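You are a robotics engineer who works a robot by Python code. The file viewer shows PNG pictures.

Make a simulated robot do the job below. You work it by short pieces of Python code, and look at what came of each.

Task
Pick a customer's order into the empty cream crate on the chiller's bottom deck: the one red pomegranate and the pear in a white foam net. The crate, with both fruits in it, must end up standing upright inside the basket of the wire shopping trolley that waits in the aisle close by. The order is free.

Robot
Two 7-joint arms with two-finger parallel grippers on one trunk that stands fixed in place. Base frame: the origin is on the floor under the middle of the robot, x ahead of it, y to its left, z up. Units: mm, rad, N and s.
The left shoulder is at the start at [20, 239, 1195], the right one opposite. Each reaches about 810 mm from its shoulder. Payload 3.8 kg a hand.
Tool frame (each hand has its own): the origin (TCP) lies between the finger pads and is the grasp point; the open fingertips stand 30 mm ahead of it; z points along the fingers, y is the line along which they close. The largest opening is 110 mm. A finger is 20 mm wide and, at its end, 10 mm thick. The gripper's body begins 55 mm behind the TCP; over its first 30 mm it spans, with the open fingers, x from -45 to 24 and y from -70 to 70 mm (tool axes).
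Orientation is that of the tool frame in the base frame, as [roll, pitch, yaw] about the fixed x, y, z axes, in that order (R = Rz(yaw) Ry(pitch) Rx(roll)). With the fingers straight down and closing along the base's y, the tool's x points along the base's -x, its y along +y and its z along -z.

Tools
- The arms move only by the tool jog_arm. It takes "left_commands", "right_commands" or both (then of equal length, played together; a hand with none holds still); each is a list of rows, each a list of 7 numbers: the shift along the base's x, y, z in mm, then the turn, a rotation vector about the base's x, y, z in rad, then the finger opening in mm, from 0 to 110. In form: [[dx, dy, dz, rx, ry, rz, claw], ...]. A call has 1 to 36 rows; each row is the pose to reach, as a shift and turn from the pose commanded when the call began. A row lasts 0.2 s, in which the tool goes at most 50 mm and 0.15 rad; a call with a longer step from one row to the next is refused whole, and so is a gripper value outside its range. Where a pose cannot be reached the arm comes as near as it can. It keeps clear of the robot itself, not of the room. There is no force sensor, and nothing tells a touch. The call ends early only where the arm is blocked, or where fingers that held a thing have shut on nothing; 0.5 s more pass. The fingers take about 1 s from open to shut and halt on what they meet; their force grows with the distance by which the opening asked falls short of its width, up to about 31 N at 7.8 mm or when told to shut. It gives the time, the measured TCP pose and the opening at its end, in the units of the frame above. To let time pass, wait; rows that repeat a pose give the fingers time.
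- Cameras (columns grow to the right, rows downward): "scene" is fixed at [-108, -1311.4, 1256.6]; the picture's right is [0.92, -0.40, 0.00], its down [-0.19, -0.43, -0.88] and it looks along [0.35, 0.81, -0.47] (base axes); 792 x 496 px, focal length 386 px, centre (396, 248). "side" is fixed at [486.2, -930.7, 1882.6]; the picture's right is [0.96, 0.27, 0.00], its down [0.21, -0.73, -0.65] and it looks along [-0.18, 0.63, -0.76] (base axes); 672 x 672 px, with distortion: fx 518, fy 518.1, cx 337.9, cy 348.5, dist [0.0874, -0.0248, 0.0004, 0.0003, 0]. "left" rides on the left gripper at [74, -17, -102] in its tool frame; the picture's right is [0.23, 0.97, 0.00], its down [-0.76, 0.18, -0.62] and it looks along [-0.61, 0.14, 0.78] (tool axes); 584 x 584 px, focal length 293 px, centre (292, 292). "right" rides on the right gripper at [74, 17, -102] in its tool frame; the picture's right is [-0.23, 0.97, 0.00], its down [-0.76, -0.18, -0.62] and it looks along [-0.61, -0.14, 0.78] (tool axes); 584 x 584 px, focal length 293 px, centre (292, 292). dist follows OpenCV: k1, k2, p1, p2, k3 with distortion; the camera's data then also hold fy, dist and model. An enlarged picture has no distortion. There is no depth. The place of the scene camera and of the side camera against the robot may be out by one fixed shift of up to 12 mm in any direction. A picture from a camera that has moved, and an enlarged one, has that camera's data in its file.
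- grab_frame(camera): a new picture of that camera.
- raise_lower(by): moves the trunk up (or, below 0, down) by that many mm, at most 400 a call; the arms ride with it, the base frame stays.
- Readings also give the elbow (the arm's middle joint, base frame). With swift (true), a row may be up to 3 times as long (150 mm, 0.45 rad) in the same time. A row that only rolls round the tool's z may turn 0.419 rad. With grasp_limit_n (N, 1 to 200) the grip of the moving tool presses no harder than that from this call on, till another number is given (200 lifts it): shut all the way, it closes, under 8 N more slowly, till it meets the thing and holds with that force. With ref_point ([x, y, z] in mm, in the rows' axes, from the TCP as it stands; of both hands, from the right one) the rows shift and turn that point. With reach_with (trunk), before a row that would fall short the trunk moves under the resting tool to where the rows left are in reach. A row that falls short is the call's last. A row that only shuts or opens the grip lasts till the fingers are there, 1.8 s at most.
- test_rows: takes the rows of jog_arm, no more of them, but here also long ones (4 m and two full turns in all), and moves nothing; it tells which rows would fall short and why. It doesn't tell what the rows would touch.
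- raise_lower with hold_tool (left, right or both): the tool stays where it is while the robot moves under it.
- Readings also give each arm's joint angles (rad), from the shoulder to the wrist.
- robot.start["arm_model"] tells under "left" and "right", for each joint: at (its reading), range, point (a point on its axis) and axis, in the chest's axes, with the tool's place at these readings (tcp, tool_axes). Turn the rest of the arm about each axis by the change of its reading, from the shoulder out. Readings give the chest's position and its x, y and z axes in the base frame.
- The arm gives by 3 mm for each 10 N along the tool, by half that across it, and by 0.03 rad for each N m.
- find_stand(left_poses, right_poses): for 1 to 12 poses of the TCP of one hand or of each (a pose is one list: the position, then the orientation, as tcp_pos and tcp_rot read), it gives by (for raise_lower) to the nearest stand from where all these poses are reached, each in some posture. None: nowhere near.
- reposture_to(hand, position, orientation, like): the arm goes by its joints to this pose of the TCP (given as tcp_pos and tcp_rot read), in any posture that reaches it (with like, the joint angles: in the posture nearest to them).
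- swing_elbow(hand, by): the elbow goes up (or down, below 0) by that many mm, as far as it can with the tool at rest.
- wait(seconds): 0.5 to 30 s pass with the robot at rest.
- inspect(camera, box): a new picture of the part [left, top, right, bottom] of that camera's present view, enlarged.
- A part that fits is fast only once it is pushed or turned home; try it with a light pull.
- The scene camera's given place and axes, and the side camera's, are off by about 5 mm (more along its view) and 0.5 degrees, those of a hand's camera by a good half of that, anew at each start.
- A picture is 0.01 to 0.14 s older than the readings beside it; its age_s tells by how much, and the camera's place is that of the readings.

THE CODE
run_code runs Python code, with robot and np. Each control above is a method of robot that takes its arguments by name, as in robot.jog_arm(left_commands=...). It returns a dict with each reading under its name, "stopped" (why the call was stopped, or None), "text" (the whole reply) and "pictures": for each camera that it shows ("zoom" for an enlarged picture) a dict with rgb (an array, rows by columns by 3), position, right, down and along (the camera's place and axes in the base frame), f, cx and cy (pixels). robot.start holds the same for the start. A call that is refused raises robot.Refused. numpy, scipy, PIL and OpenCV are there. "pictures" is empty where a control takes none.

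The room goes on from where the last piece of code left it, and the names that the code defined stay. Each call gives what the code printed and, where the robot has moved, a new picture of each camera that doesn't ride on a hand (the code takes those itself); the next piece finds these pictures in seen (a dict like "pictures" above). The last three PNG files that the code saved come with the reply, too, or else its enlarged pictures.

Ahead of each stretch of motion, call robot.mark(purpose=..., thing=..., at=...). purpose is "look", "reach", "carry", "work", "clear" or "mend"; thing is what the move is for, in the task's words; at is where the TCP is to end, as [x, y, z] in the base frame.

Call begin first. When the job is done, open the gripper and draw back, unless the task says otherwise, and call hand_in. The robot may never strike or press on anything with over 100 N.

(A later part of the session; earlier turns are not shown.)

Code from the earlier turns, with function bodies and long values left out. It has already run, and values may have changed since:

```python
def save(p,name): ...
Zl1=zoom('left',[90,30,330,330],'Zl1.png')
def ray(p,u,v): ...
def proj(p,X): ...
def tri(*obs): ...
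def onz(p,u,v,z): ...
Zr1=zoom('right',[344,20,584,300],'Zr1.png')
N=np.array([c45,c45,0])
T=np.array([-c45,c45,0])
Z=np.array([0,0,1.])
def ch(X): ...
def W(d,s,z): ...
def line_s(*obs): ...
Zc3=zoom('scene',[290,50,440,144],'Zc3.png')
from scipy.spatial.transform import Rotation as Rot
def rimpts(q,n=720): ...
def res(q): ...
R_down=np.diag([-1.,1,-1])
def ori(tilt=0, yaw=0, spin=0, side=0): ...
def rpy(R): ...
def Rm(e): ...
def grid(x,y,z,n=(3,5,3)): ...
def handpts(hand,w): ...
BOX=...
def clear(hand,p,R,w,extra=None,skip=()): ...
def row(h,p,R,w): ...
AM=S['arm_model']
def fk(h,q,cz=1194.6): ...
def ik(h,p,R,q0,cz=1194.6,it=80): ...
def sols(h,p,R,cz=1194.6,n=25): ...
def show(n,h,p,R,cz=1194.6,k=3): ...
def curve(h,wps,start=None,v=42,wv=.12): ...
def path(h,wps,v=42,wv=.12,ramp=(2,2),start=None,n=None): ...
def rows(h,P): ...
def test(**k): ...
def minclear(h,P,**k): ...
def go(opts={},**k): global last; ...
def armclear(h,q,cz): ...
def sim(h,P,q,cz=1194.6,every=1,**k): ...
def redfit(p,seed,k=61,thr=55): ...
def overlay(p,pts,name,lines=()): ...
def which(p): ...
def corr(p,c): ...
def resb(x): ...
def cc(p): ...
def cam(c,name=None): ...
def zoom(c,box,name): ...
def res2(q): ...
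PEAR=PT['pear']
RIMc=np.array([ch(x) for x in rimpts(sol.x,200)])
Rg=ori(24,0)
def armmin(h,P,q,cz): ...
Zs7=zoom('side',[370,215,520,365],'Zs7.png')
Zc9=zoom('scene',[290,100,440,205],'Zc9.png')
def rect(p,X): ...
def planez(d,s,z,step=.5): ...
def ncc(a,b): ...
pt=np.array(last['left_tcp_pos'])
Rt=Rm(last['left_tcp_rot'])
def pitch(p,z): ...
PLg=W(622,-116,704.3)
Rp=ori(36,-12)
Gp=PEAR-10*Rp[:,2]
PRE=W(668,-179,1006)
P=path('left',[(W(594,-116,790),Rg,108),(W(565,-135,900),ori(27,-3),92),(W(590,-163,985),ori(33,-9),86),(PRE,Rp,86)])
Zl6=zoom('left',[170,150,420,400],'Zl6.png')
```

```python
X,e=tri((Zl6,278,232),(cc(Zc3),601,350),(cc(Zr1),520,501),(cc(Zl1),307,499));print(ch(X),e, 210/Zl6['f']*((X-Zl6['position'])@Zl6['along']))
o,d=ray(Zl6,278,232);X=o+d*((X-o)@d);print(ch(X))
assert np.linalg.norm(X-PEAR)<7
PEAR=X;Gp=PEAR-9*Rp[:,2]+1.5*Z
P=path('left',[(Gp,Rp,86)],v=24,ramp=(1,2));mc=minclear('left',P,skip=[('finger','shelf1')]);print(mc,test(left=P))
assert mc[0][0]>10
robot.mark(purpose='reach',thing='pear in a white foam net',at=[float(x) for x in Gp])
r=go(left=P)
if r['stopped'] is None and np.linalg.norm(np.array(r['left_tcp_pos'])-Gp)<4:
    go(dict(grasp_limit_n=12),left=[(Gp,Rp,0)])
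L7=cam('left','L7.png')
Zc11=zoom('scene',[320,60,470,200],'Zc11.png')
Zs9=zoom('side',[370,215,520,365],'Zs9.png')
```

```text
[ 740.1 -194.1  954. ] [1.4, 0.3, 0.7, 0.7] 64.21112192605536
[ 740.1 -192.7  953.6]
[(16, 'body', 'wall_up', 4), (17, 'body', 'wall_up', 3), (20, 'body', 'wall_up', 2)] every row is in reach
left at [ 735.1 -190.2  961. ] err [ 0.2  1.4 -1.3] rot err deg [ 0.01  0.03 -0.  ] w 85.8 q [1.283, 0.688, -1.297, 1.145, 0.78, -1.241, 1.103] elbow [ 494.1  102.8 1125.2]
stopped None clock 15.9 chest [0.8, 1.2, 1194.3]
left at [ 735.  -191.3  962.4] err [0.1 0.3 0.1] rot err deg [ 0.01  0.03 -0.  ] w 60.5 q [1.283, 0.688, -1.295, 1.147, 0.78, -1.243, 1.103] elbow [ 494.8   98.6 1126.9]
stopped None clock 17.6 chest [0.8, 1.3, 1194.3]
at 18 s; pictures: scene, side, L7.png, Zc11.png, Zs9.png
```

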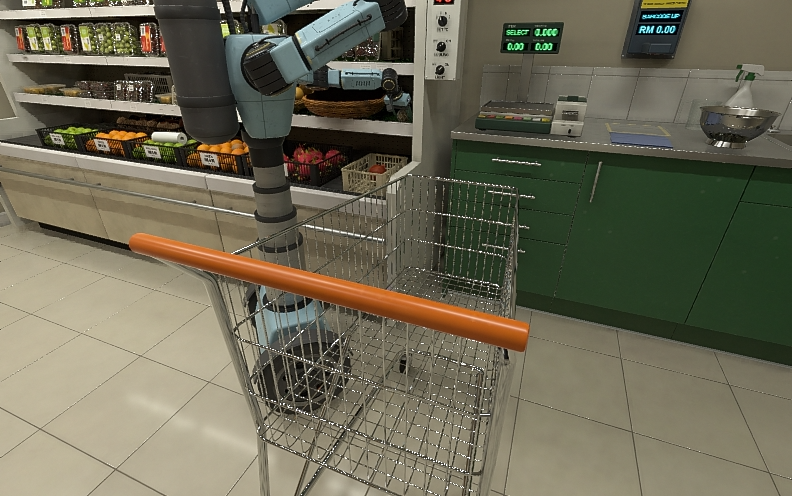

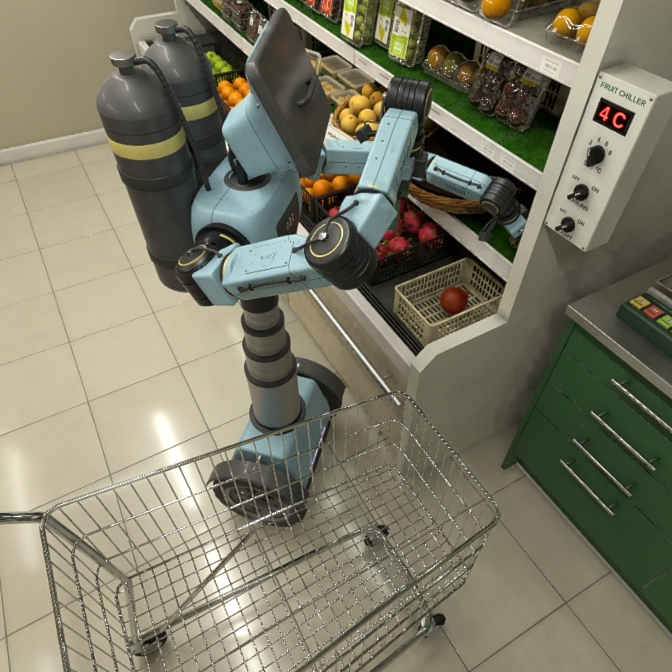

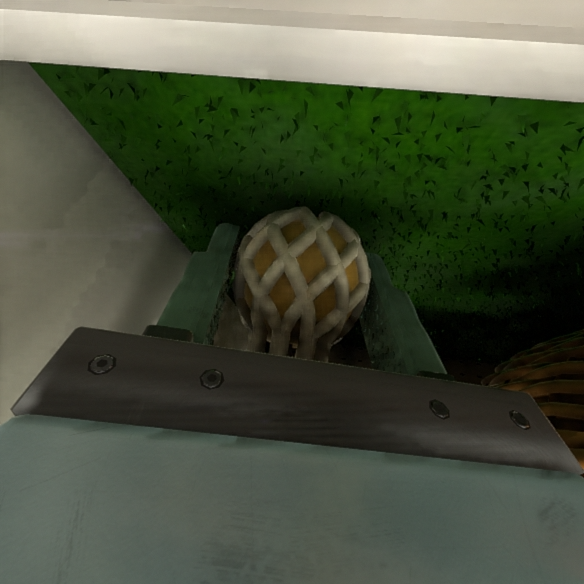

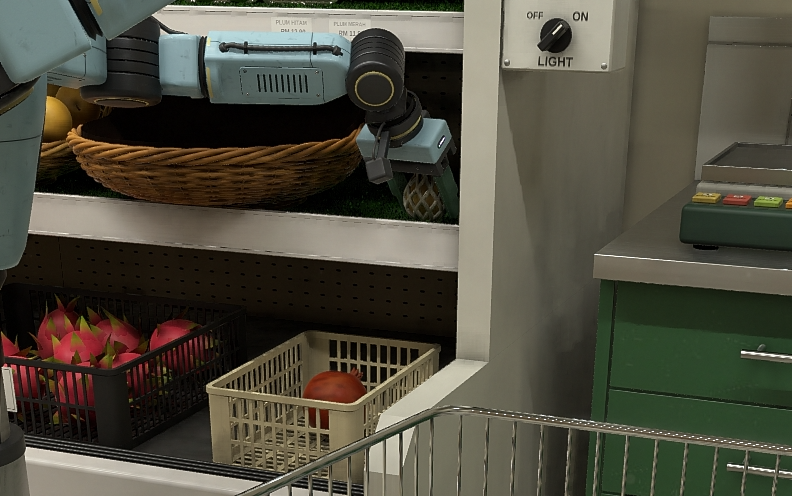

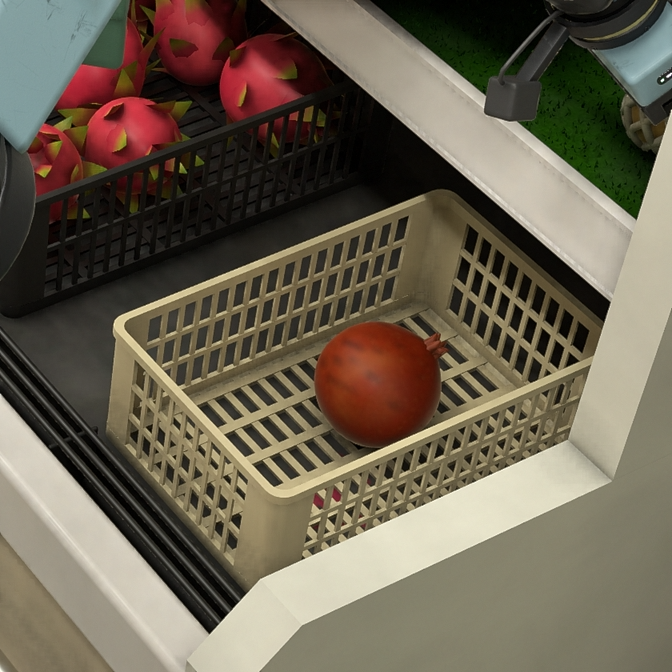

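```python
POMc,e=tri((Zs9,378,384),(Zc11,335,400));print(ch(POMc),e)
CR=dict(cf=((441,450),(-219,-13),(654,765)),cb=((733,742),(-219,-13),(654,765)),cl=((441,742),(-23,-14),(654,765)),cr=((441,742),(-219,-210),(654,765)))
BOX.update(CR)
_hp=handpts
def handpts(hand,w):
    o=_hp(hand,w);sg=-1 if hand=='left' else 1
    c=np.array([80,sg*21,-114.]);k=np.array([37,sg*15,-141.])
    o['cam']=np.array([np.r_[c,20]]+[np.r_[c+(k-c)*t,8] for t in(.35,.55,.75,1)])
    b=np.vstack([grid((-45,24),(-70,70),(-85,-55),(8,15,5)),grid((-45,24),(-52,52),(-120,-85),(4,5,4))]);o['body']=np.c_[b,np.zeros(len(b))]
    return o
off=Rp.T@(PEAR-Gp);print(off);loadp=np.array([np.r_[off,32]])
for tilt in(22,26,30):
    for d in(518,526,534):
        R=ori(tilt,0);p=W(d,-116,656+30.5)-R@off;print(tilt,d,ch(p),clear('left',p,R,84,extra=loadp))
Rq=ori(27,0);PLp=W(528,-116,686.5)-Rq@off
P=path('left',[(W(712,-186,1000),Rp,0),(W(630,-168,1010),ori(33,-9),0),(W(560,-140,950),ori(29,-3),0),(PLp+W(-3,0,110),Rq,0),(PLp+W(-3,0,22),Rq,0)])
print(test(left=P+[(PLp,Rq,0)]));q=sim('left',[(p,R,61) for p,R,w in P+[(PLp,Rq,0)]],last['left_joint angles'],extra=loadp)
```

```text
[ 609.  -118.7  711.9] [2.3, 2.3]
[ 0.88  0.   10.21]
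22 518 [ 515.  -116.   696.3] [(11, 'body', 'cf'), (14, 'flange', 'cf'), (23, 'body', 'cl')]
22 526 [ 523.  -116.   696.3] [(16, 'cam', 'cf'), (17, 'flange', 'cf'), (19, 'body', 'cf')]
22 534 [ 531.  -116.   696.3] [(8, 'cam', 'cf'), (21, 'flange', 'cf'), (23, 'body', 'cl')]
26 518 [ 514.3 -116.   696.1] [(5, 'body', 'cf'), (7, 'flange', 'cf'), (23, 'body', 'cl')]
26 526 [ 522.3 -116.   696.1] [(10, 'flange', 'cf'), (11, 'body', 'cf'), (21, 'cam', 'cf')]
26 534 [ 530.3 -116.   696.1] [(13, 'cam', 'cf'), (13, 'flange', 'cf'), (18, 'body', 'cf')]
30 518 [ 513.7 -116.   695.8] [(0, 'body', 'cf'), (2, 'flange', 'cf'), (23, 'body', 'cl')]
30 526 [ 521.7 -116.   695.8] [(3, 'flange', 'cf'), (4, 'body', 'cf'), (23, 'body', 'cl')]
30 534 [ 529.7 -116.   695.8] [(6, 'flange', 'cf'), (11, 'body', 'cf'), (18, 'cam', 'cf')]
every row is in reach
0 [ 730.4 -190.4  974.6] [ 1.3   0.7  -1.29  1.18  0.79 -1.27  1.11] 0.001 ((46, 'shelf2'), array([ 496.5,  104.8, 1130.9])) (-6, 'load', 'shelf1')
1 [ 717.2 -187.2  996.7] [ 1.32  0.74 -1.28  1.28  0.8  -1.34  1.14] 0.0 ((58, 'shelf2'), array([ 499.4,  114.4, 1138.9])) (13, 'body', 'shelf2')
2 [ 680.5 -179.5 1006.5] [ 1.32  0.79 -1.28  1.46  0.8  -1.45  1.24] 0.0 ((63, 'wicker'), array([ 501.4,  131.5, 1140.6])) (26, 'load', 'shelf1')
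3 [ 642.3 -171.3 1009.7] [ 1.31  0.82 -1.27  1.62  0.82 -1.56  1.35] 0.0 ((63, 'wicker'), array([ 501.9,  141.8, 1140. ])) (29, 'load', 'shelf1')
4 [ 606.3 -160.1 1002.1] [ 1.28  0.84 -1.27  1.75  0.84 -1.64  1.47] 0.0 ((59, 'wicker'), array([ 501.2,  150.4, 1135. ])) (32, 'load', 'shelf1')
5 [ 578.5 -148.8  977. ] [ 1.22  0.86 -1.28  1.83  0.83 -1.67  1.59] 0.0 ((51, 'wicker'), array([ 498.8,  157.3, 1123.2])) (38, 'load', 'shelf1')
6 [ 557.6 -138.7  945.4] [ 1.16  0.87 -1.3   1.89  0.8  -1.67  1.68] 0.0 ((41, 'wicker'), array([ 495.2,  163.4, 1109.3])) (53, 'load', 'shelf1')
7 [ 542.4 -129.9  910.4] [ 1.09  0.87 -1.33  1.91  0.76 -1.64  1.75] 0.0 ((33, 'wicker'), array([ 490.6,  168.9, 1094.6])) (69, 'body', 'wicker')
8 [ 530.7 -122.5  873.7] [ 1.03  0.86 -1.36  1.9   0.7  -1.59  1.81] 0.0 ((28, 'wicker'), array([ 485.1,  172.4, 1079.6])) (82, 'load', 'shelf1')
9 [ 523.2 -117.4  835.6] [ 0.96  0.85 -1.4   1.86  0.65 -1.54  1.85] 0.0 ((24, 'wicker'), array([ 478.8,  172.8, 1064.2])) (65, 'finger', 'cr')
10 [ 521.1 -116.   796.5] [ 0.91  0.81 -1.43  1.79  0.59 -1.46  1.87] 0.0 ((23, 'wicker'), array([ 471.6,  169. , 1048.6])) (46, 'load', 'cf')
11 [ 521.1 -116.   757.2] [ 0.86  0.77 -1.45  1.69  0.54 -1.38  1.88] 0.0 ((25, 'wicker'), array([ 463.3,  162.1, 1032.7])) (38, 'body', 'cl')
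12 [ 521.1 -116.   731.1] [ 0.83  0.74 -1.47  1.61  0.51 -1.32  1.89] 0.0 ((29, 'wicker'), array([ 456.8,  156.4, 1021.9])) (23, 'body', 'cl')
13 [ 521.1 -116.   718. ] [ 0.81  0.72 -1.48  1.57  0.49 -1.29  1.89] 0.001 ((32, 'wicker'), array([ 453.3,  153.3, 1016.5])) (18, 'body', 'cf')
14 [ 524.1 -116.   696. ] [ 0.79  0.69 -1.49  1.49  0.47 -1.24  1.89] 0.0 ((37, 'wicker'), array([ 447.2,  146.8, 1007.7])) (9, 'flange', 'cf')
at 18 s; pictures: scene, side
```

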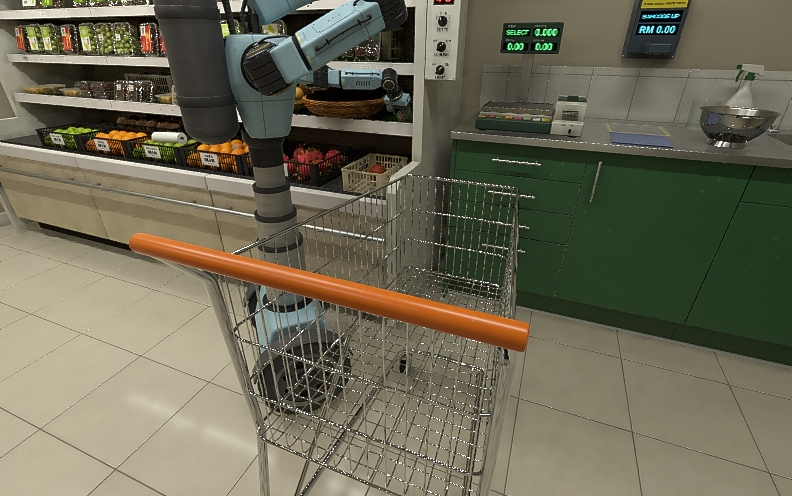

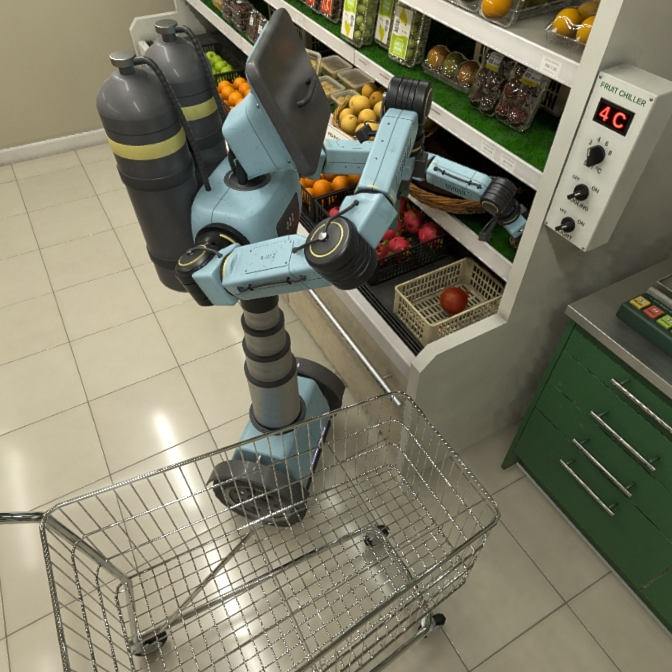

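```python
print(ch(onz(Zs9,378,384,702.5)))
Rq=ori(24,0);PLp=W(529,-116,686.5)-Rq@off
P=path('left',[(W(705,-184,996),Rp,0),(W(630,-168,1010),ori(33,-9),0),(W(555,-140,950),ori(28,-3),0),(PLp+W(-3,0,110),Rq,0),(PLp+W(-3,0,22),Rq,0)])
mc=minclear('left',[(p,R,61) for p,R,w in P[1:]],extra=loadp);am=armmin('left',P,last['left_joint angles'],1194.6);print(test(left=P),mc,am)
assert mc[0][0]>14 and am[0]>18
robot.mark(purpose='carry',thing='pear in a white foam net',at=[float(x) for x in PLp])
go(left=P)
L8=cam('left','L8.png')
Zs10=zoom('side',[370,215,520,365],'Zs10.png')
Zc12=zoom('scene',[290,100,440,205],'Zc12.png')
```

```text
[ 616.2 -114.4  702.5]
every row is in reach [(12, 'load', 'shelf1', 0), (23, 'body', 'cf', 12), (24, 'body', 'cl', 11)] (23, 'wicker')
Traceback (most recent call last):
  File "code29", line 6, in <module>
    assert mc[0][0]>14 and am[0]>18
           ^^^^^^^^^^^^^^^^^^^^^^^^
AssertionError
at 18 s; pictures: scene, side
```

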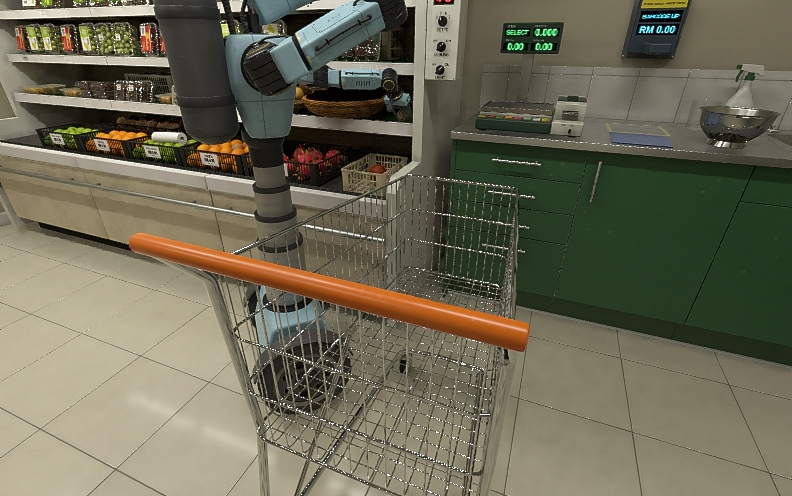

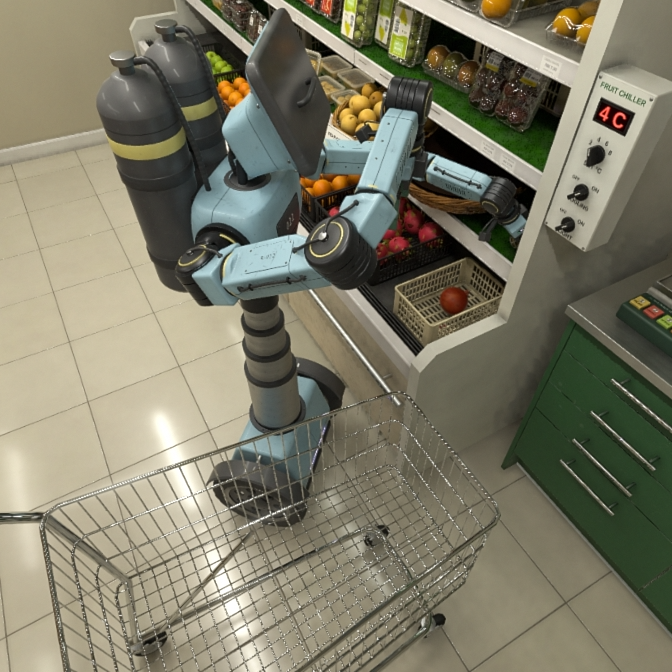

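```python
robot.mark(purpose='carry',thing='pear in a white foam net',at=[float(x) for x in PLp])
go(left=P)
L8=cam('left','L8.png')
Zs10=zoom('side',[370,215,520,365],'Zs10.png')
Zc12=zoom('scene',[290,100,440,205],'Zc12.png')
```

```text
left at [ 522.8 -115.5  716.4] err [ 0.1  0.5 -1.8] rot err deg [-0.22  0.18 -0.17] w 59.4 q [0.805, 0.726, -1.44, 1.553, 0.553, -1.269, 1.834] elbow [ 453.3  156.2 1019. ]
stopped None clock 20.8 chest [0.9, 1.3, 1195.0]
at 21 s; pictures: scene, side, L8.png, Zs10.png, Zc12.png
```

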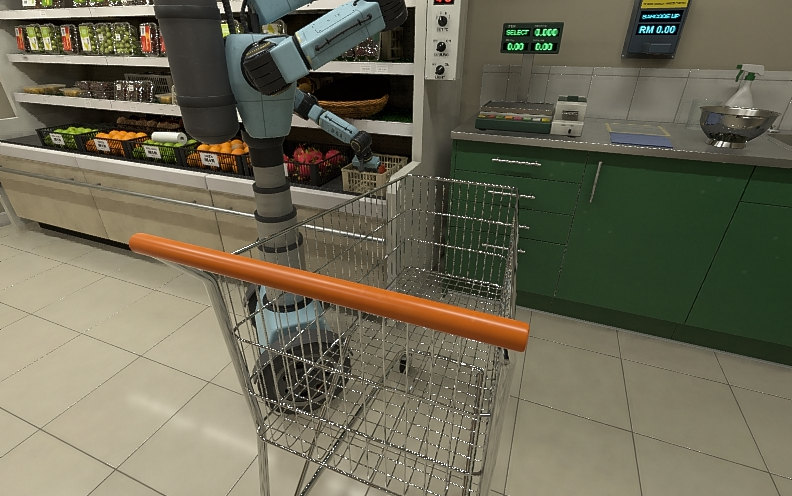

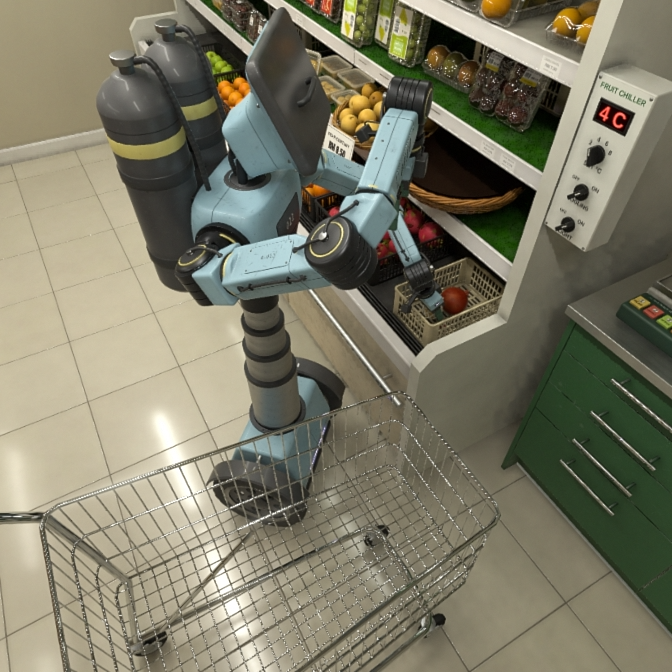

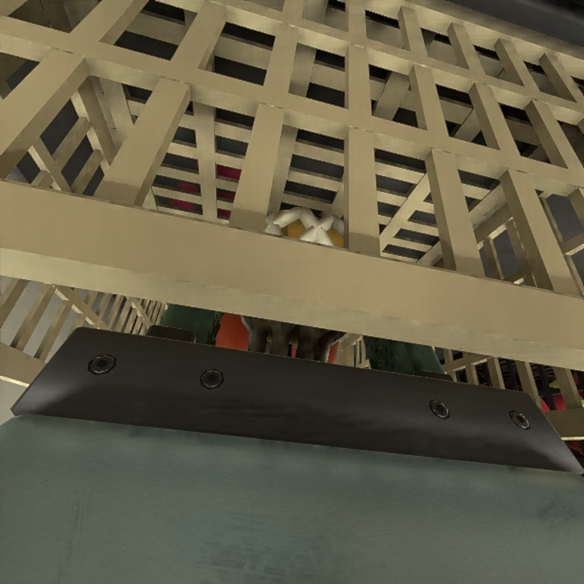

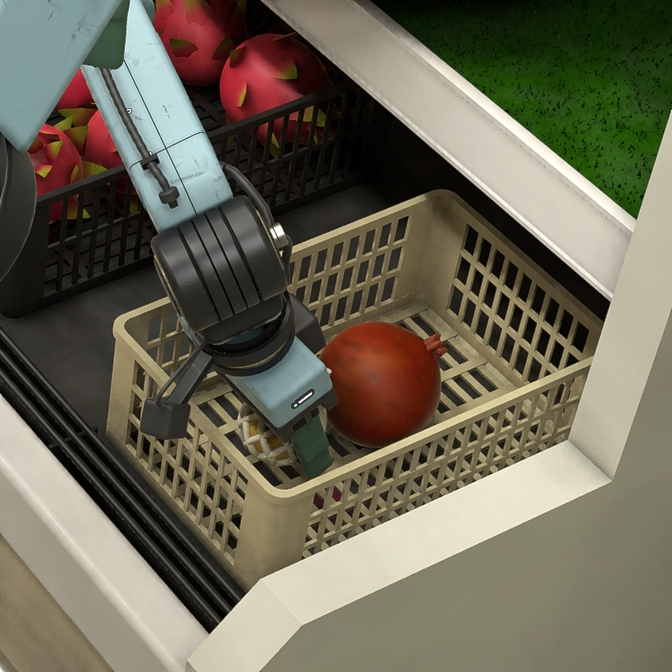

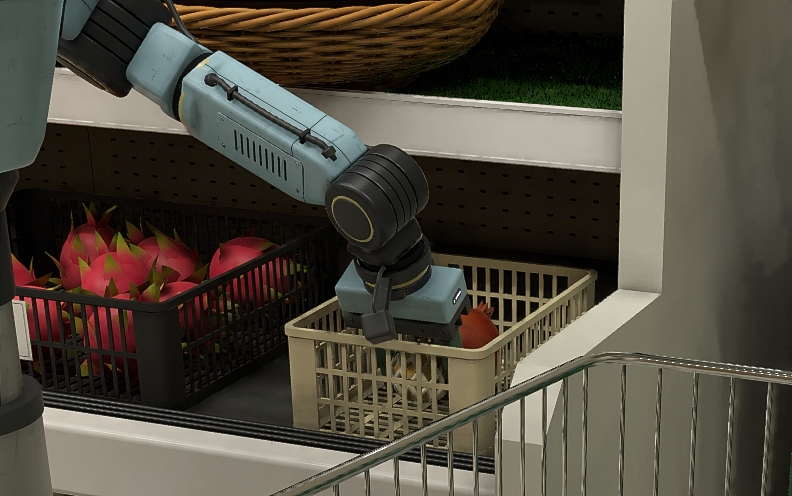

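```python
print(ch(L8['position']),line_s((L8,292,310),(Zs9,180,403)),line_s((L8,292,319),(Zs9,180,390)),line_s((L8,292,238),(Zs9,180,411)))
x,_=line_s((L8,292,310),(Zs9,180,403));assert 435<x[0]<447
PLp2=PLp+.8*Z
r=go(left=path('left',[(PLp2,Rq,0)],v=12,ramp=(1,1)))
robot.mark(purpose='clear',thing='pear in a white foam net',at=[float(x) for x in PLp2])
go(left=[(PLp2,Rq,86)])
L9=cam('left','L9.png')
Zs11=zoom('side',[370,215,520,365],'Zs11.png')
```

```text
[ 415.2 -136.4  777.2] (array([436.3, 767.4]), array([0., 0.])) (array([445.9, 764. ]), array([-0., -0.])) (array([437.1, 759.6]), array([-0., -0.]))
left at [ 527.1 -115.   699.8] err [1.4 1.  2.8] rot err deg [-0.13 -0.14 -0.19] w 59.4 q [0.78, 0.696, -1.44, 1.48, 0.532, -1.22, 1.826] elbow [ 447.7  152.5 1009.4]
stopped None clock 21.8 chest [0.3, 1.1, 1195.1]
left at [ 526.2 -115.2  696.2] err [ 0.5  0.8 -0.8] rot err deg [-0.2  -0.21 -0.23] w 86.4 q [0.778, 0.695, -1.442, 1.475, 0.529, -1.216, 1.827] elbow [ 447.8  152.1 1009.6]
stopped None clock 22.3 chest [0.7, 1.3, 1195.0]
at 23 s; pictures: scene, side, L9.png, Zs11.png
```

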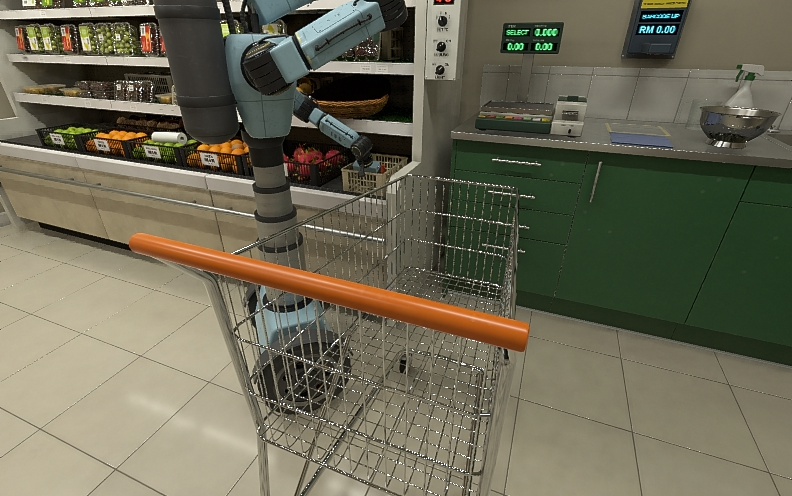

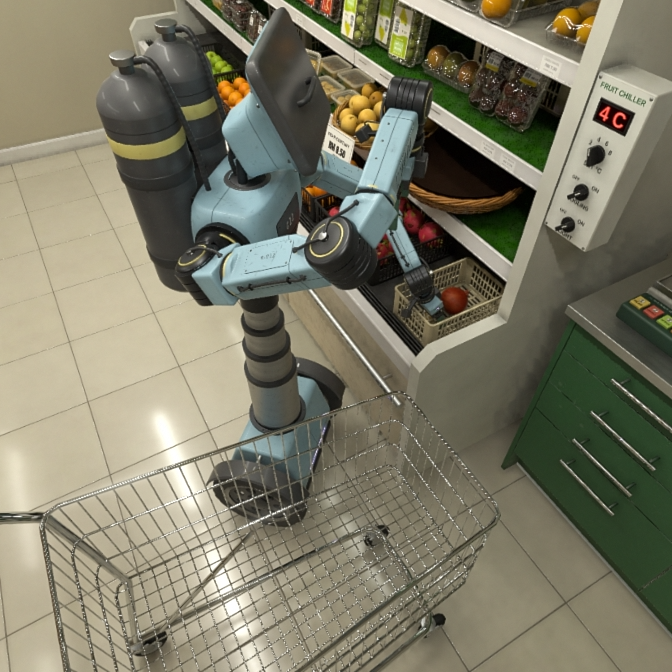

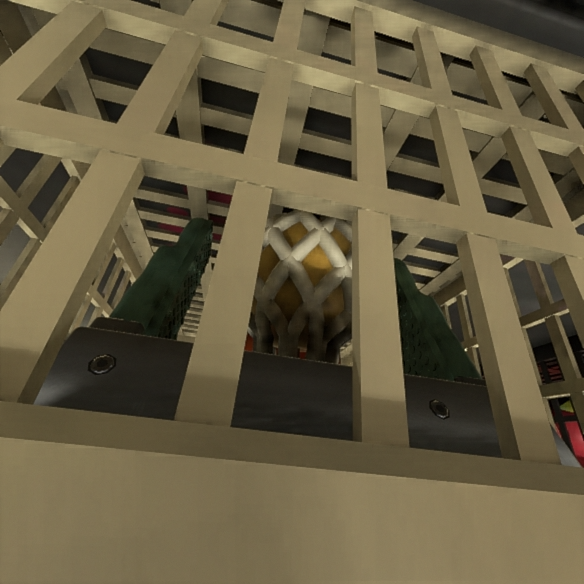

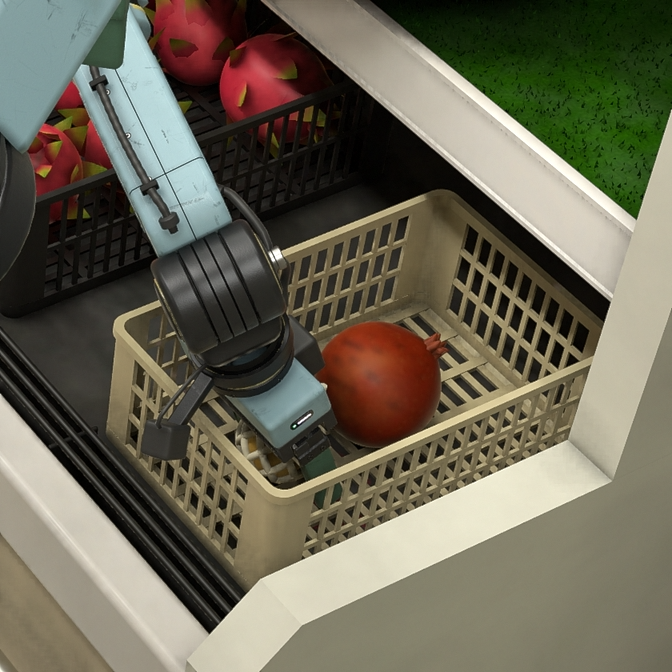

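```python
for k in CR:BOX.pop(k,None)
C0=W(590,-116.5,765)
def Rz(a): return Rot.from_euler('z',a,degrees=True).as_matrix()
RC0=Rz(45)
crp=np.vstack([grid((-152,152),(-103,103),(0,0),(13,9,1)),grid((-147,147),(-98,98),(-111,-111),(13,9,1))])
TR=[(np.array([181,-427,864.]),np.array([-600,-357,917.])),(np.array([181,-427,864.]),np.array([182,-777,864.])),(np.array([182,-777,864.]),np.array([-600,-847,917.]))]
TRp=np.vstack([a+(b-a)*np.linspace(0,1,100)[:,None] for a,b in TR])
def boxd(C,b): b=np.array(b,float);q=np.maximum(b[:,0]-C,C-b[:,1]);return np.linalg.norm(np.maximum(q,0),axis=1)+np.minimum(q.max(1),0)
def toch(X): return np.c_[X@N,X@T,X[:,2]]
def crateclear(c,R):
    X=c+crp@R.T;C=toch(X);res=[(round(boxd(C,b).min()),n) for n,b in BOX.items()]
    res.append((round(np.linalg.norm(C[:,None]-RIMc[None],axis=2).min()-13),'wicker'));res.append((round(np.linalg.norm(C[:,None]-TRp[None],axis=2).min()-5),'trolley'))
    res.append((round(np.linalg.norm(X[:,:2],axis=1).min()-150),'torso'))
    return min(res)
def armtrolley(h,q,cz):
    _,_,pts,_=fk(h,q,cz);sh,el,wr=pts[1],pts[3],pts[5]
    P=np.array([np.r_[el,68],np.r_[wr,55]]+[np.r_[el+(wr-el)*t,46] for t in np.linspace(.15,.9,12)]+[np.r_[sh+(el-sh)*t,52] for t in np.linspace(.1,.9,9)])
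    return round((np.linalg.norm(toch(P[:,:3])[:,None]-TRp[None],axis=2).min(1)-P[:,3]-5).min())
RL=ori(24,0);GL=W(594,-17.5,738)
PA=path('left',[(PLp2+W(-4,0,45),Rq,86),(W(530,-100,805),Rq,70),(W(560,-17.5,812),RL,44),(GL,RL,44)])
print(test(left=PA));qL=sim('left',PA,last['left_joint angles'])
def rel(c,Rc,p,R): return Rc.T@(p-c),Rc.T@R
gl=rel(C0,RC0,GL,RL)
def hand(c,Rc,g,w=0): return (c+Rc@g[0],Rc@g[1],w)
def crate(p,R,g): Rc=R@g[1].T;return p-Rc@g[0],Rc
CH=np.array([385,50,975.]);RH=Rz(0)
PB=path('left',[hand(W(585,-116,815),RC0,gl),hand(W(480,-120,845),RC0,gl),hand(W(385,-150,915),Rz(30),gl),hand(CH,RH,gl)],start=(GL,RL,0),v=30,wv=.08)
q=qL
for p in PB:
    q,e=ik('left',p[0],p[1],q);print(ch(p[0]),q,round(e,3),armclear('left',q,1194.6),crateclear(*crate(p[0],p[1],gl)))
```

```text
every row is in reach
0 [ 523.6 -116.   710.4] [ 0.79  0.71 -1.44  1.53  0.54 -1.26  1.83] 0.0 ((34, 'wicker'), array([ 450.9,  153.9, 1012.8])) (84, 'cam', 'lip')
1 [ 521.7 -116.   737.5] [ 0.82  0.75 -1.42  1.62  0.57 -1.32  1.83] 0.0 ((29, 'wicker'), array([ 457.9,  160.7, 1023.6])) (91, 'body', 'wall_low')
2 [ 524.  -111.6  777.8] [ 0.87  0.81 -1.4   1.73  0.62 -1.4   1.82] 0.0 ((25, 'wicker'), array([ 467.6,  172.8, 1041.3])) (102, 'body', 'wall_low')
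3 [533.1 -90.9 807. ] [ 0.89  0.91 -1.37  1.83  0.66 -1.43  1.8 ] 0.0 ((30, 'wicker'), array([ 474.3,  196.9, 1059.7])) (96, 'body', 'shelf1')
4 [543.7 -51.7 810.4] [ 0.87  1.03 -1.37  1.9   0.67 -1.38  1.79] 0.0 ((38, 'wicker'), array([ 473.3,  233.1, 1074.7])) (80, 'body', 'black')
5 [561.7 -17.5 811.7] [ 0.85  1.13 -1.37  1.92  0.68 -1.3   1.74] 0.0 ((30, 'wicker'), array([ 470. ,  262.2, 1090.2])) (51, 'wrist', 'wicker')
6 [581.  -17.5 776.6] [ 0.82  1.08 -1.38  1.77  0.66 -1.2   1.71] 0.0 ((18, 'wicker'), array([ 468.5,  251.3, 1076.4])) (32, 'body', 'black')
7 [589.8 -17.5 750.9] [ 0.79  1.04 -1.4   1.67  0.64 -1.13  1.7 ] 0.0 ((18, 'wicker'), array([ 466.5,  242.4, 1065.1])) (18, 'body', 'black')
8 [594.  -17.5 738. ] [ 0.78  1.01 -1.4   1.62  0.63 -1.1   1.69] 0.0 ((19, 'wicker'), array([ 465.2,  237.4, 1059.2])) (17, 'body', 'black')
[593.8 -17.3 747.9] [ 0.79  1.03 -1.4   1.65  0.64 -1.12  1.69] 0.001 ((16, 'wicker'), array([ 466.4,  240.9, 1064. ])) (8, 'lip')
[592.5 -17.1 767.6] [ 0.81  1.06 -1.39  1.71  0.67 -1.16  1.68] 0.0 ((12, 'wicker'), array([ 468.5,  247.2, 1073.2])) (9, 'lip')
[582.8 -17.1 794.2] [ 0.84  1.1  -1.37  1.81  0.69 -1.23  1.7 ] 0.0 ((16, 'wicker'), array([ 470.2,  255.9, 1084.6])) (32, 'lip')
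[554.4 -17.8 802.4] [ 0.83  1.12 -1.38  1.92  0.66 -1.3   1.77] 0.0 ((33, 'wicker'), array([ 469. ,  260.3, 1085.5])) (40, 'lip')
[525.1 -18.8 807.2] [ 0.81  1.12 -1.39  2.01  0.63 -1.36  1.84] 0.0 ((50, 'wicker'), array([ 467.7,  261.4, 1083.3])) (45, 'lip')
[496.1 -20.2 813.4] [ 0.8   1.11 -1.4   2.1   0.6  -1.43  1.91] 0.0 ((63, 'wicker'), array([ 466.8,  260.1, 1079.8])) (46, 'shelf1')
[470.1 -23.4 826.9] [ 0.81  1.09 -1.4   2.19  0.59 -1.51  1.96] 0.0 ((62, 'wicker'), array([ 467.2,  256.8, 1077.8])) (43, 'shelf1')
[448.8 -30.8 846.1] [ 0.83  1.08 -1.4   2.28  0.6  -1.58  1.95] 0.0 ((59, 'wicker'), array([ 469.3,  251.4, 1078.3])) (39, 'wall_low')
[431.4 -40.4 865.6] [ 0.86  1.06 -1.39  2.35  0.62 -1.63  1.92] 0.0 ((54, 'wicker'), array([ 472.2,  243.5, 1079.2])) (20, 'wall_low')
[418.4 -50.8 882.4] [ 0.89  1.04 -1.39  2.39  0.65 -1.67  1.87] 0.0 ((49, 'wicker'), array([ 475.3,  234.1, 1080.2])) (18, 'wall_low')
[409.1 -63.4 896.1] [ 0.93  1.01 -1.38  2.41  0.67 -1.69  1.82] 0.0 ((44, 'wicker'), array([ 478.4,  222.6, 1080.9])) (31, 'wall_low')
[401.1 -77.7 908.8] [ 0.96  0.97 -1.37  2.42  0.71 -1.71  1.77] 0.0 ((39, 'wicker'), array([ 481.5,  209.2, 1081.8])) (44, 'wall_low')
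[394.1 -93.5 920.5] [ 1.    0.93 -1.36  2.42  0.74 -1.72  1.71] 0.0 ((34, 'wicker'), array([ 484.3,  194.3, 1083. ])) (55, 'wall_low')
[ 388.3 -110.7  930.6] [ 1.04  0.89 -1.36  2.4   0.77 -1.72  1.65] 0.0 ((31, 'wicker'), array([ 486.6,  178.7, 1084.7])) (66, 'wall_low')
[ 384.  -129.2  938.7] [ 1.07  0.84 -1.35  2.37  0.8  -1.7   1.58] 0.0 ((29, 'wicker'), array([ 488.1,  163.1, 1086.7])) (74, 'wall_low')
[ 381.3 -148.9  944.7] [ 1.1   0.8  -1.35  2.33  0.83 -1.68  1.5 ] 0.0 ((28, 'wicker'), array([ 488.9,  148. , 1088.8])) (80, 'wall_low')
[ 380.5 -162.7  947.2] [ 1.11  0.77 -1.35  2.3   0.84 -1.66  1.45] 0.0 ((29, 'wicker'), array([ 489. ,  138.4, 1090. ])) (82, 'torso')
[ 380.4 -169.7  948. ] [ 1.12  0.76 -1.35  2.28  0.85 -1.65  1.42] 0.0 ((29, 'wicker'), array([ 488.9,  133.7, 1090.6])) (83, 'torso')
at 23 s; pictures: scene, side
```

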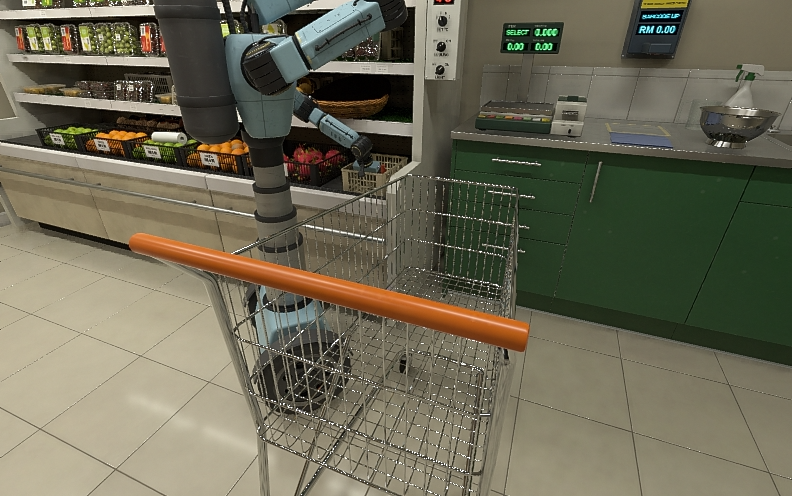

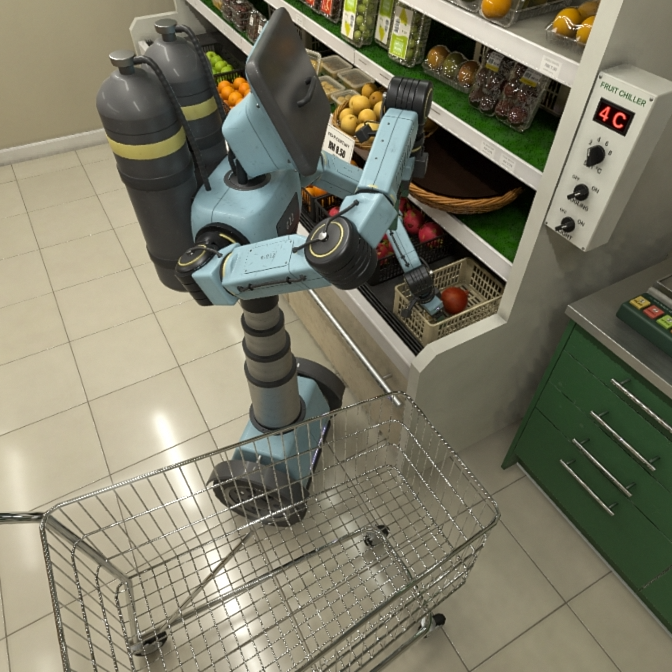

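```python
print('black crate',ch(onz(Zs9,8,316,654)),ch(tri((Zs9,22,203),(Zc12,165,307))[0]),tri((Zs9,22,203),(Zc12,165,307))[1])
RL=ori(28,0);GL=W(590,-17.5,738);gl=rel(C0,RC0,GL,RL)
PA=path('left',[(PLp2+W(-4,0,45),Rq,86),(W(530,-100,800),Rq,70),(W(553,-17.5,808),RL,44),(GL,RL,44)])
qL=sim('left',PA,last['left_joint angles'])
CH=np.array([385,50,985.]);RH=Rz(0)
gr=(np.array([0,-99,-28.]),R_down.copy())
HR=hand(CH,RH,gr,44)
PR=path('right',[(HR[0]+80*Z,HR[1],44),HR])
q=np.array(last['right_joint angles'])
for p in PR: q,e=ik('right',p[0],p[1],q)
print(q,e,fk('right',q)[2][3]);qR=q
for cz in(1195,1120,1060):
  for cd,cs in((-120,-640),(-200,-650),(-50,-630)):
    RT=Rz(-135);zf=495-(190-cd)*.084+111
    a=hand(np.array([420,-200,1030.]),Rz(-65),gr);b=hand(W(cd,cs,1030),RT,gr)
    PC=path('right',[a,b],start=HR)+path('right',[hand(W(cd,cs,zf),RT,gr)],start=b)
    q=qR;m=[];mg=[];lo,hi=np.array(AM['right']['range']).T
    for p in PC:
        q,e=ik('right',p[0],p[1],q,cz);m.append(armtrolley('right',q,cz));mg.append(np.minimum(q-lo,hi-q).min())
    print(cz,cd,cs,q,round(e,3),'clear',min(m),'margin',round(min(mg),2),'elbow',ch(fk('right',q,cz)[2][3]))
```

```text
black crate [451.6 126.1 654. ] [456.9 121.8 765.4] [1.9, 1.9]
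0 [ 523.6 -116.   709.9] [ 0.79  0.71 -1.44  1.53  0.54 -1.26  1.83] 0.0 ((34, 'wicker'), array([ 450.8,  153.7, 1012.6])) (84, 'cam', 'lip')
1 [ 521.7 -116.   736.1] [ 0.82  0.75 -1.42  1.61  0.57 -1.32  1.83] 0.0 ((29, 'wicker'), array([ 457.5,  160.4, 1023. ])) (91, 'body', 'wall_low')
2 [ 524.2 -111.6  775. ] [ 0.86  0.81 -1.4   1.73  0.61 -1.4   1.82] 0.0 ((25, 'wicker'), array([ 467. ,  172.4, 1040.2])) (101, 'body', 'wall_low')
3 [532.8 -90.1 802.3] [ 0.88  0.9  -1.38  1.83  0.65 -1.42  1.81] 0.0 ((30, 'wicker'), array([ 473.4,  196.8, 1057.8])) (97, 'body', 'shelf1')
4 [540.3 -51.7 806.1] [ 0.85  1.02 -1.39  1.91  0.61 -1.39  1.82] 0.0 ((42, 'wicker'), array([ 472.1,  231.7, 1070.9])) (75, 'body', 'black')
5 [554.8 -17.5 807.6] [ 0.83  1.12 -1.39  1.95  0.57 -1.33  1.82] 0.0 ((40, 'wicker'), array([ 468.6,  260.8, 1084.9])) (52, 'finger', 'black')
6 [574.8 -17.5 774.3] [ 0.8   1.07 -1.41  1.81  0.55 -1.23  1.79] 0.0 ((29, 'wicker'), array([ 466.9,  251. , 1072.4])) (28, 'body', 'black')
7 [585.  -17.5 750.1] [ 0.78  1.03 -1.42  1.71  0.53 -1.16  1.78] 0.0 ((27, 'wicker'), array([ 465. ,  242.7, 1062. ])) (17, 'body', 'black')
8 [590.  -17.5 738. ] [ 0.77  1.01 -1.42  1.66  0.52 -1.13  1.78] 0.0 ((28, 'wicker'), array([ 463.8,  238.1, 1056.6])) (17, 'body', 'black')
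[ 1.45  0.42 -1.58  1.88 -1.69  1.55 -1.68] 0.0009268721362891679 [ 324.6  -341.8  1157.09]
1195 -120 -640 [ 0.7   0.85 -1.89  0.95 -1.52  0.45 -0.61] 0.0 clear 35 margin 0.2 elbow [-210.4 -442.4 1009.5]
1195 -200 -650 [ 0.61  0.9  -1.9   0.84 -1.13  0.37 -1.04] 0.0 clear 35 margin 0.18 elbow [-237.8 -433.7 1007.8]
1195 -50 -630 [ 0.73  0.76 -1.8   0.97 -1.72  0.57 -0.42] 0.0 clear 27 margin 0.22 elbow [-181.1 -441.  1001.2]
1120 -120 -640 [ 0.92  1.07 -2.01  1.35 -1.77  0.53 -0.31] 0.0 clear 53 margin 0.22 elbow [-249.5 -469.1 1001.8]
1120 -200 -650 [ 0.96  1.13 -2.23  1.27 -1.47  0.35 -0.61] 0.0 clear 59 margin 0.2 elbow [-268.1 -467.2 1014.2]
1120 -50 -630 [ 0.9   0.97 -1.88  1.36 -1.88  0.68 -0.19] 0.0 clear 45 margin 0.24 elbow [-220.9 -470.   985.7]
1060 -120 -640 [ 1.09  1.22 -2.06  1.57 -1.85  0.65 -0.24] 0.001 clear 51 margin 0.04 elbow [-280.8 -471.5  984.6]
1060 -200 -650 [ 1.1   1.32 -2.17  1.51 -1.69  0.51 -0.48] 0.0 clear 52 margin 0.02 elbow [-311.1 -459.4  997.4]
1060 -50 -630 [ 1.04  1.1  -1.91  1.58 -1.91  0.78 -0.12] 0.001 clear 40 margin 0.09 elbow [-248.3 -478.2  965.7]
at 23 s; pictures: none, as the robot has not moved
```

```python
BOX['black']=((435,860),(112,1500),(600,790))
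PREL=W(560,-17.5,808)
P=path('left',[(PLp2+W(-4,0,45),Rq,86),(W(528,-104,796),Rq,76),(PREL,RL,44)],v=38)
BOX.update(CR);print([clear('left',*p)[0] for p in P],[ch(p[0]) for p in P],[p[2] for p in P])
for k in CR:BOX.pop(k,None)
t=test(left=P);print(t);assert t.startswith('every')
robot.mark(purpose='reach',thing='cream crate',at=[float(x) for x in GL])
go(left=P)
L10=cam('left','L10.png')
Zs12=zoom('side',[370,215,520,365],'Zs12.png')
Zc13=zoom('scene',[290,90,440,205],'Zc13.png')
```

```text
[(19, 'cam', 'cf'), (24, 'body', 'cl'), (31, 'finger', 'cl'), (34, 'finger', 'cl'), (15, 'finger', 'cl'), (11, 'finger', 'cl'), (15, 'finger', 'cl'), (20, 'finger', 'cl')] [array([ 524. , -116. ,  707.7]), array([ 522. , -116. ,  729.4]), array([ 522.5, -114.4,  761.9]), array([ 526.8, -106.4,  793. ]), array([538.1, -78.7, 803.9]), array([549.1, -48.2, 807.1]), array([556.4, -27.7, 807.9]), array([560. , -17.5, 808. ])] [86.0, 86.0, 84.52018982643928, 77.71970163287796, 64.64346325269881, 54.05404763798101, 47.32913867109632, 44.00000000000001]
every row is in reach
left at [559.4 -17.3 808.3] err [-0.6  0.2  0.3] rot err deg [ 0.3   0.03 -0.04] w 51.6 q [0.84, 1.119, -1.405, 1.939, 0.578, -1.318, 1.812] elbow [ 466.7  260.5 1085.8]
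stopped None clock 24.8 chest [0.0, 0.4, 1194.5]
at 25 s; pictures: scene, side, L10.png, Zs12.png, Zc13.png
```

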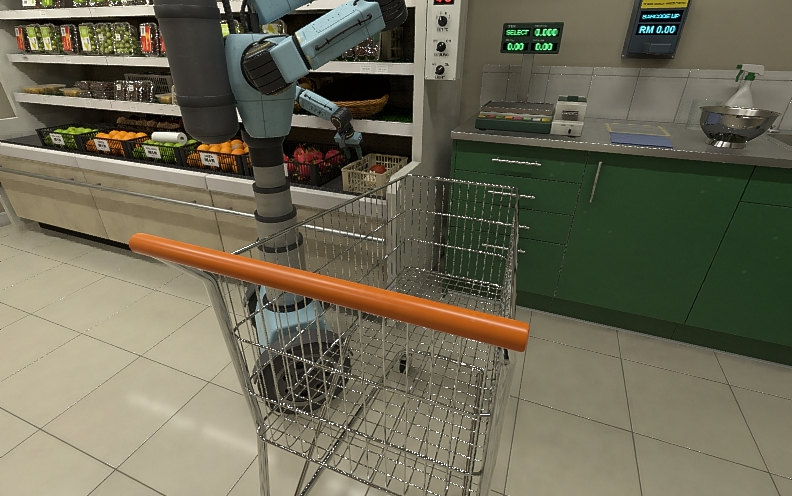

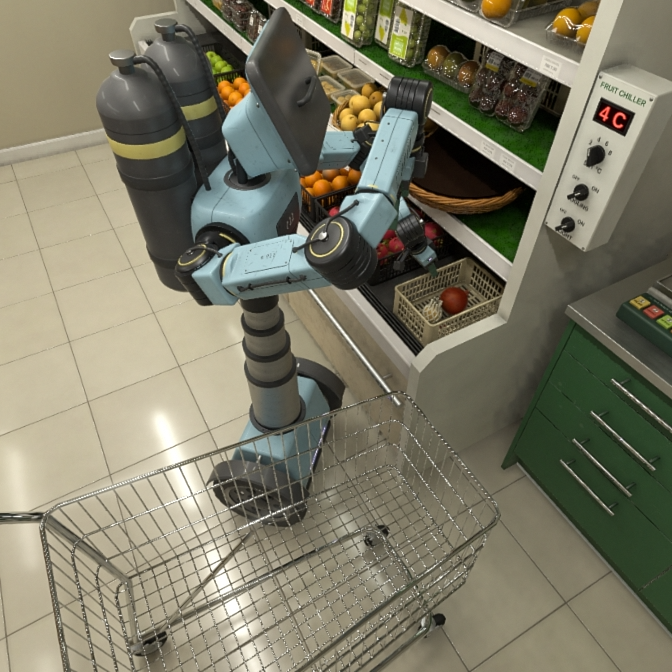

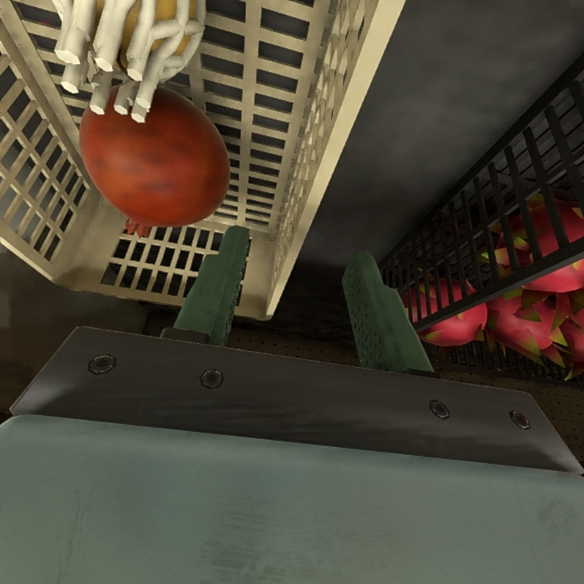

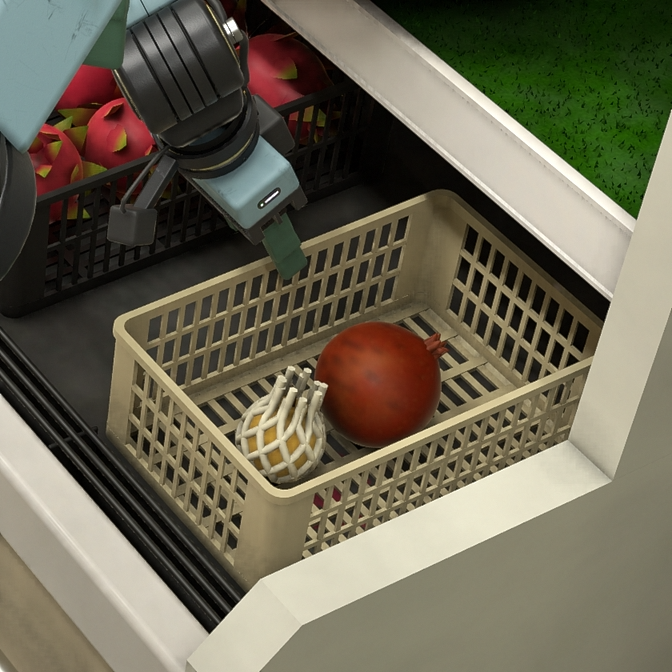

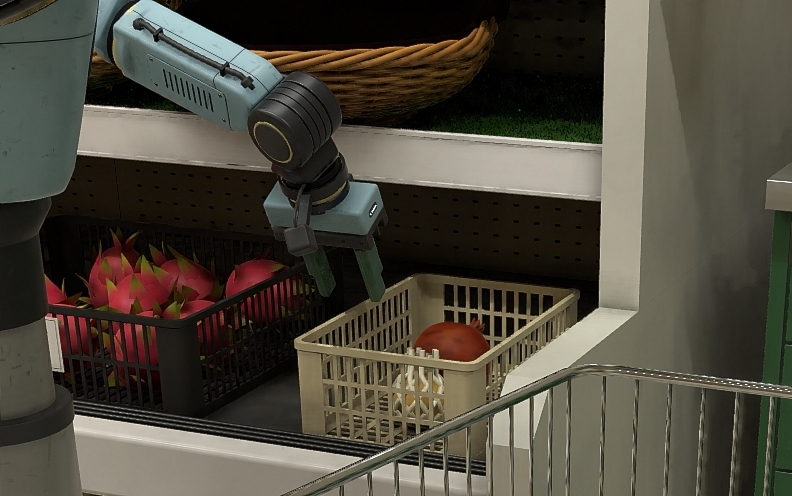

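```python
for uvv in[(406,1),(329,186),(275,312),(380,1),(313,184),(268,305),(2,244),(52,281)]:print(uvv,ch(onz(L10,*uvv,765)))
print('floor edge',ch(onz(L10,334,1,656)),ch(onz(L10,279,220,656)))
Zl10=zoom('left',[220,0,440,330],'Zl10.png')
```

```text
(406, 1) [478.6 -13.6 765. ]
(329, 186) [540.9 -12.7 765. ]
(275, 312) [711.8 -11.7 765. ]
(380, 1) [480.1 -19.4 765. ]
(313, 184) [541.8 -19.5 765. ]
(268, 305) [696.3 -20.3 765. ]
(2, 244) [ 664.5 -217.5  765. ]
(52, 281) [ 728.5 -216.7  765. ]
floor edge [524.1 -21.5 656. ] [715.2 -20.9 656. ]
at 25 s; pictures: Zl10.png
```

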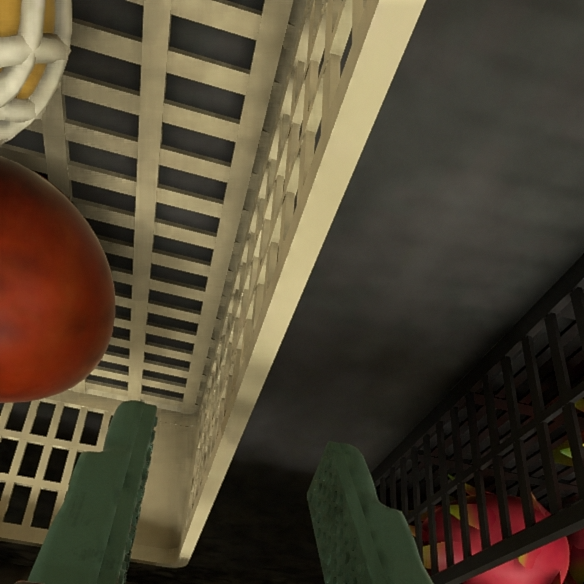

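```python
GL=W(591,-16.5,738.5);C0=W(590,-115.5,765);gl=rel(C0,RC0,GL,RL)
robot.mark(purpose='reach',thing='cream crate',at=[float(x) for x in GL])
r=go(left=path('left',[(GL,RL,36)],v=24,ramp=(1,2)))
if r['stopped'] is None and np.linalg.norm(np.array(r['left_tcp_pos'])-GL)<3.5:
    go(dict(grasp_limit_n=200),left=[(GL,RL,0)])
L11=cam('left','L11.png')
Zs13=zoom('side',[370,215,520,365],'Zs13.png')
Zc14=zoom('scene',[290,90,440,205],'Zc14.png')
```

```text
left at [590.9 -17.3 737.8] err [-0.1 -0.8 -0.7] rot err deg [0.18 0.08 0.11] w 36.6 q [0.763, 1.011, -1.415, 1.656, 0.524, -1.129, 1.77] elbow [ 460.3  239.  1056. ]
stopped None clock 26.3 chest [-0.1, 0.4, 1194.5]
left at [590.9 -17.5 737.8] err [-0.1 -1.  -0.7] rot err deg [0.15 0.04 0.08] w 3.9 q [0.761, 1.011, -1.415, 1.656, 0.524, -1.127, 1.77] elbow [ 460.3  239.  1056. ]
stopped None clock 26.9 chest [-0.1, 0.4, 1194.5]
at 27 s; pictures: scene, side, L11.png, Zs13.png, Zc14.png
```

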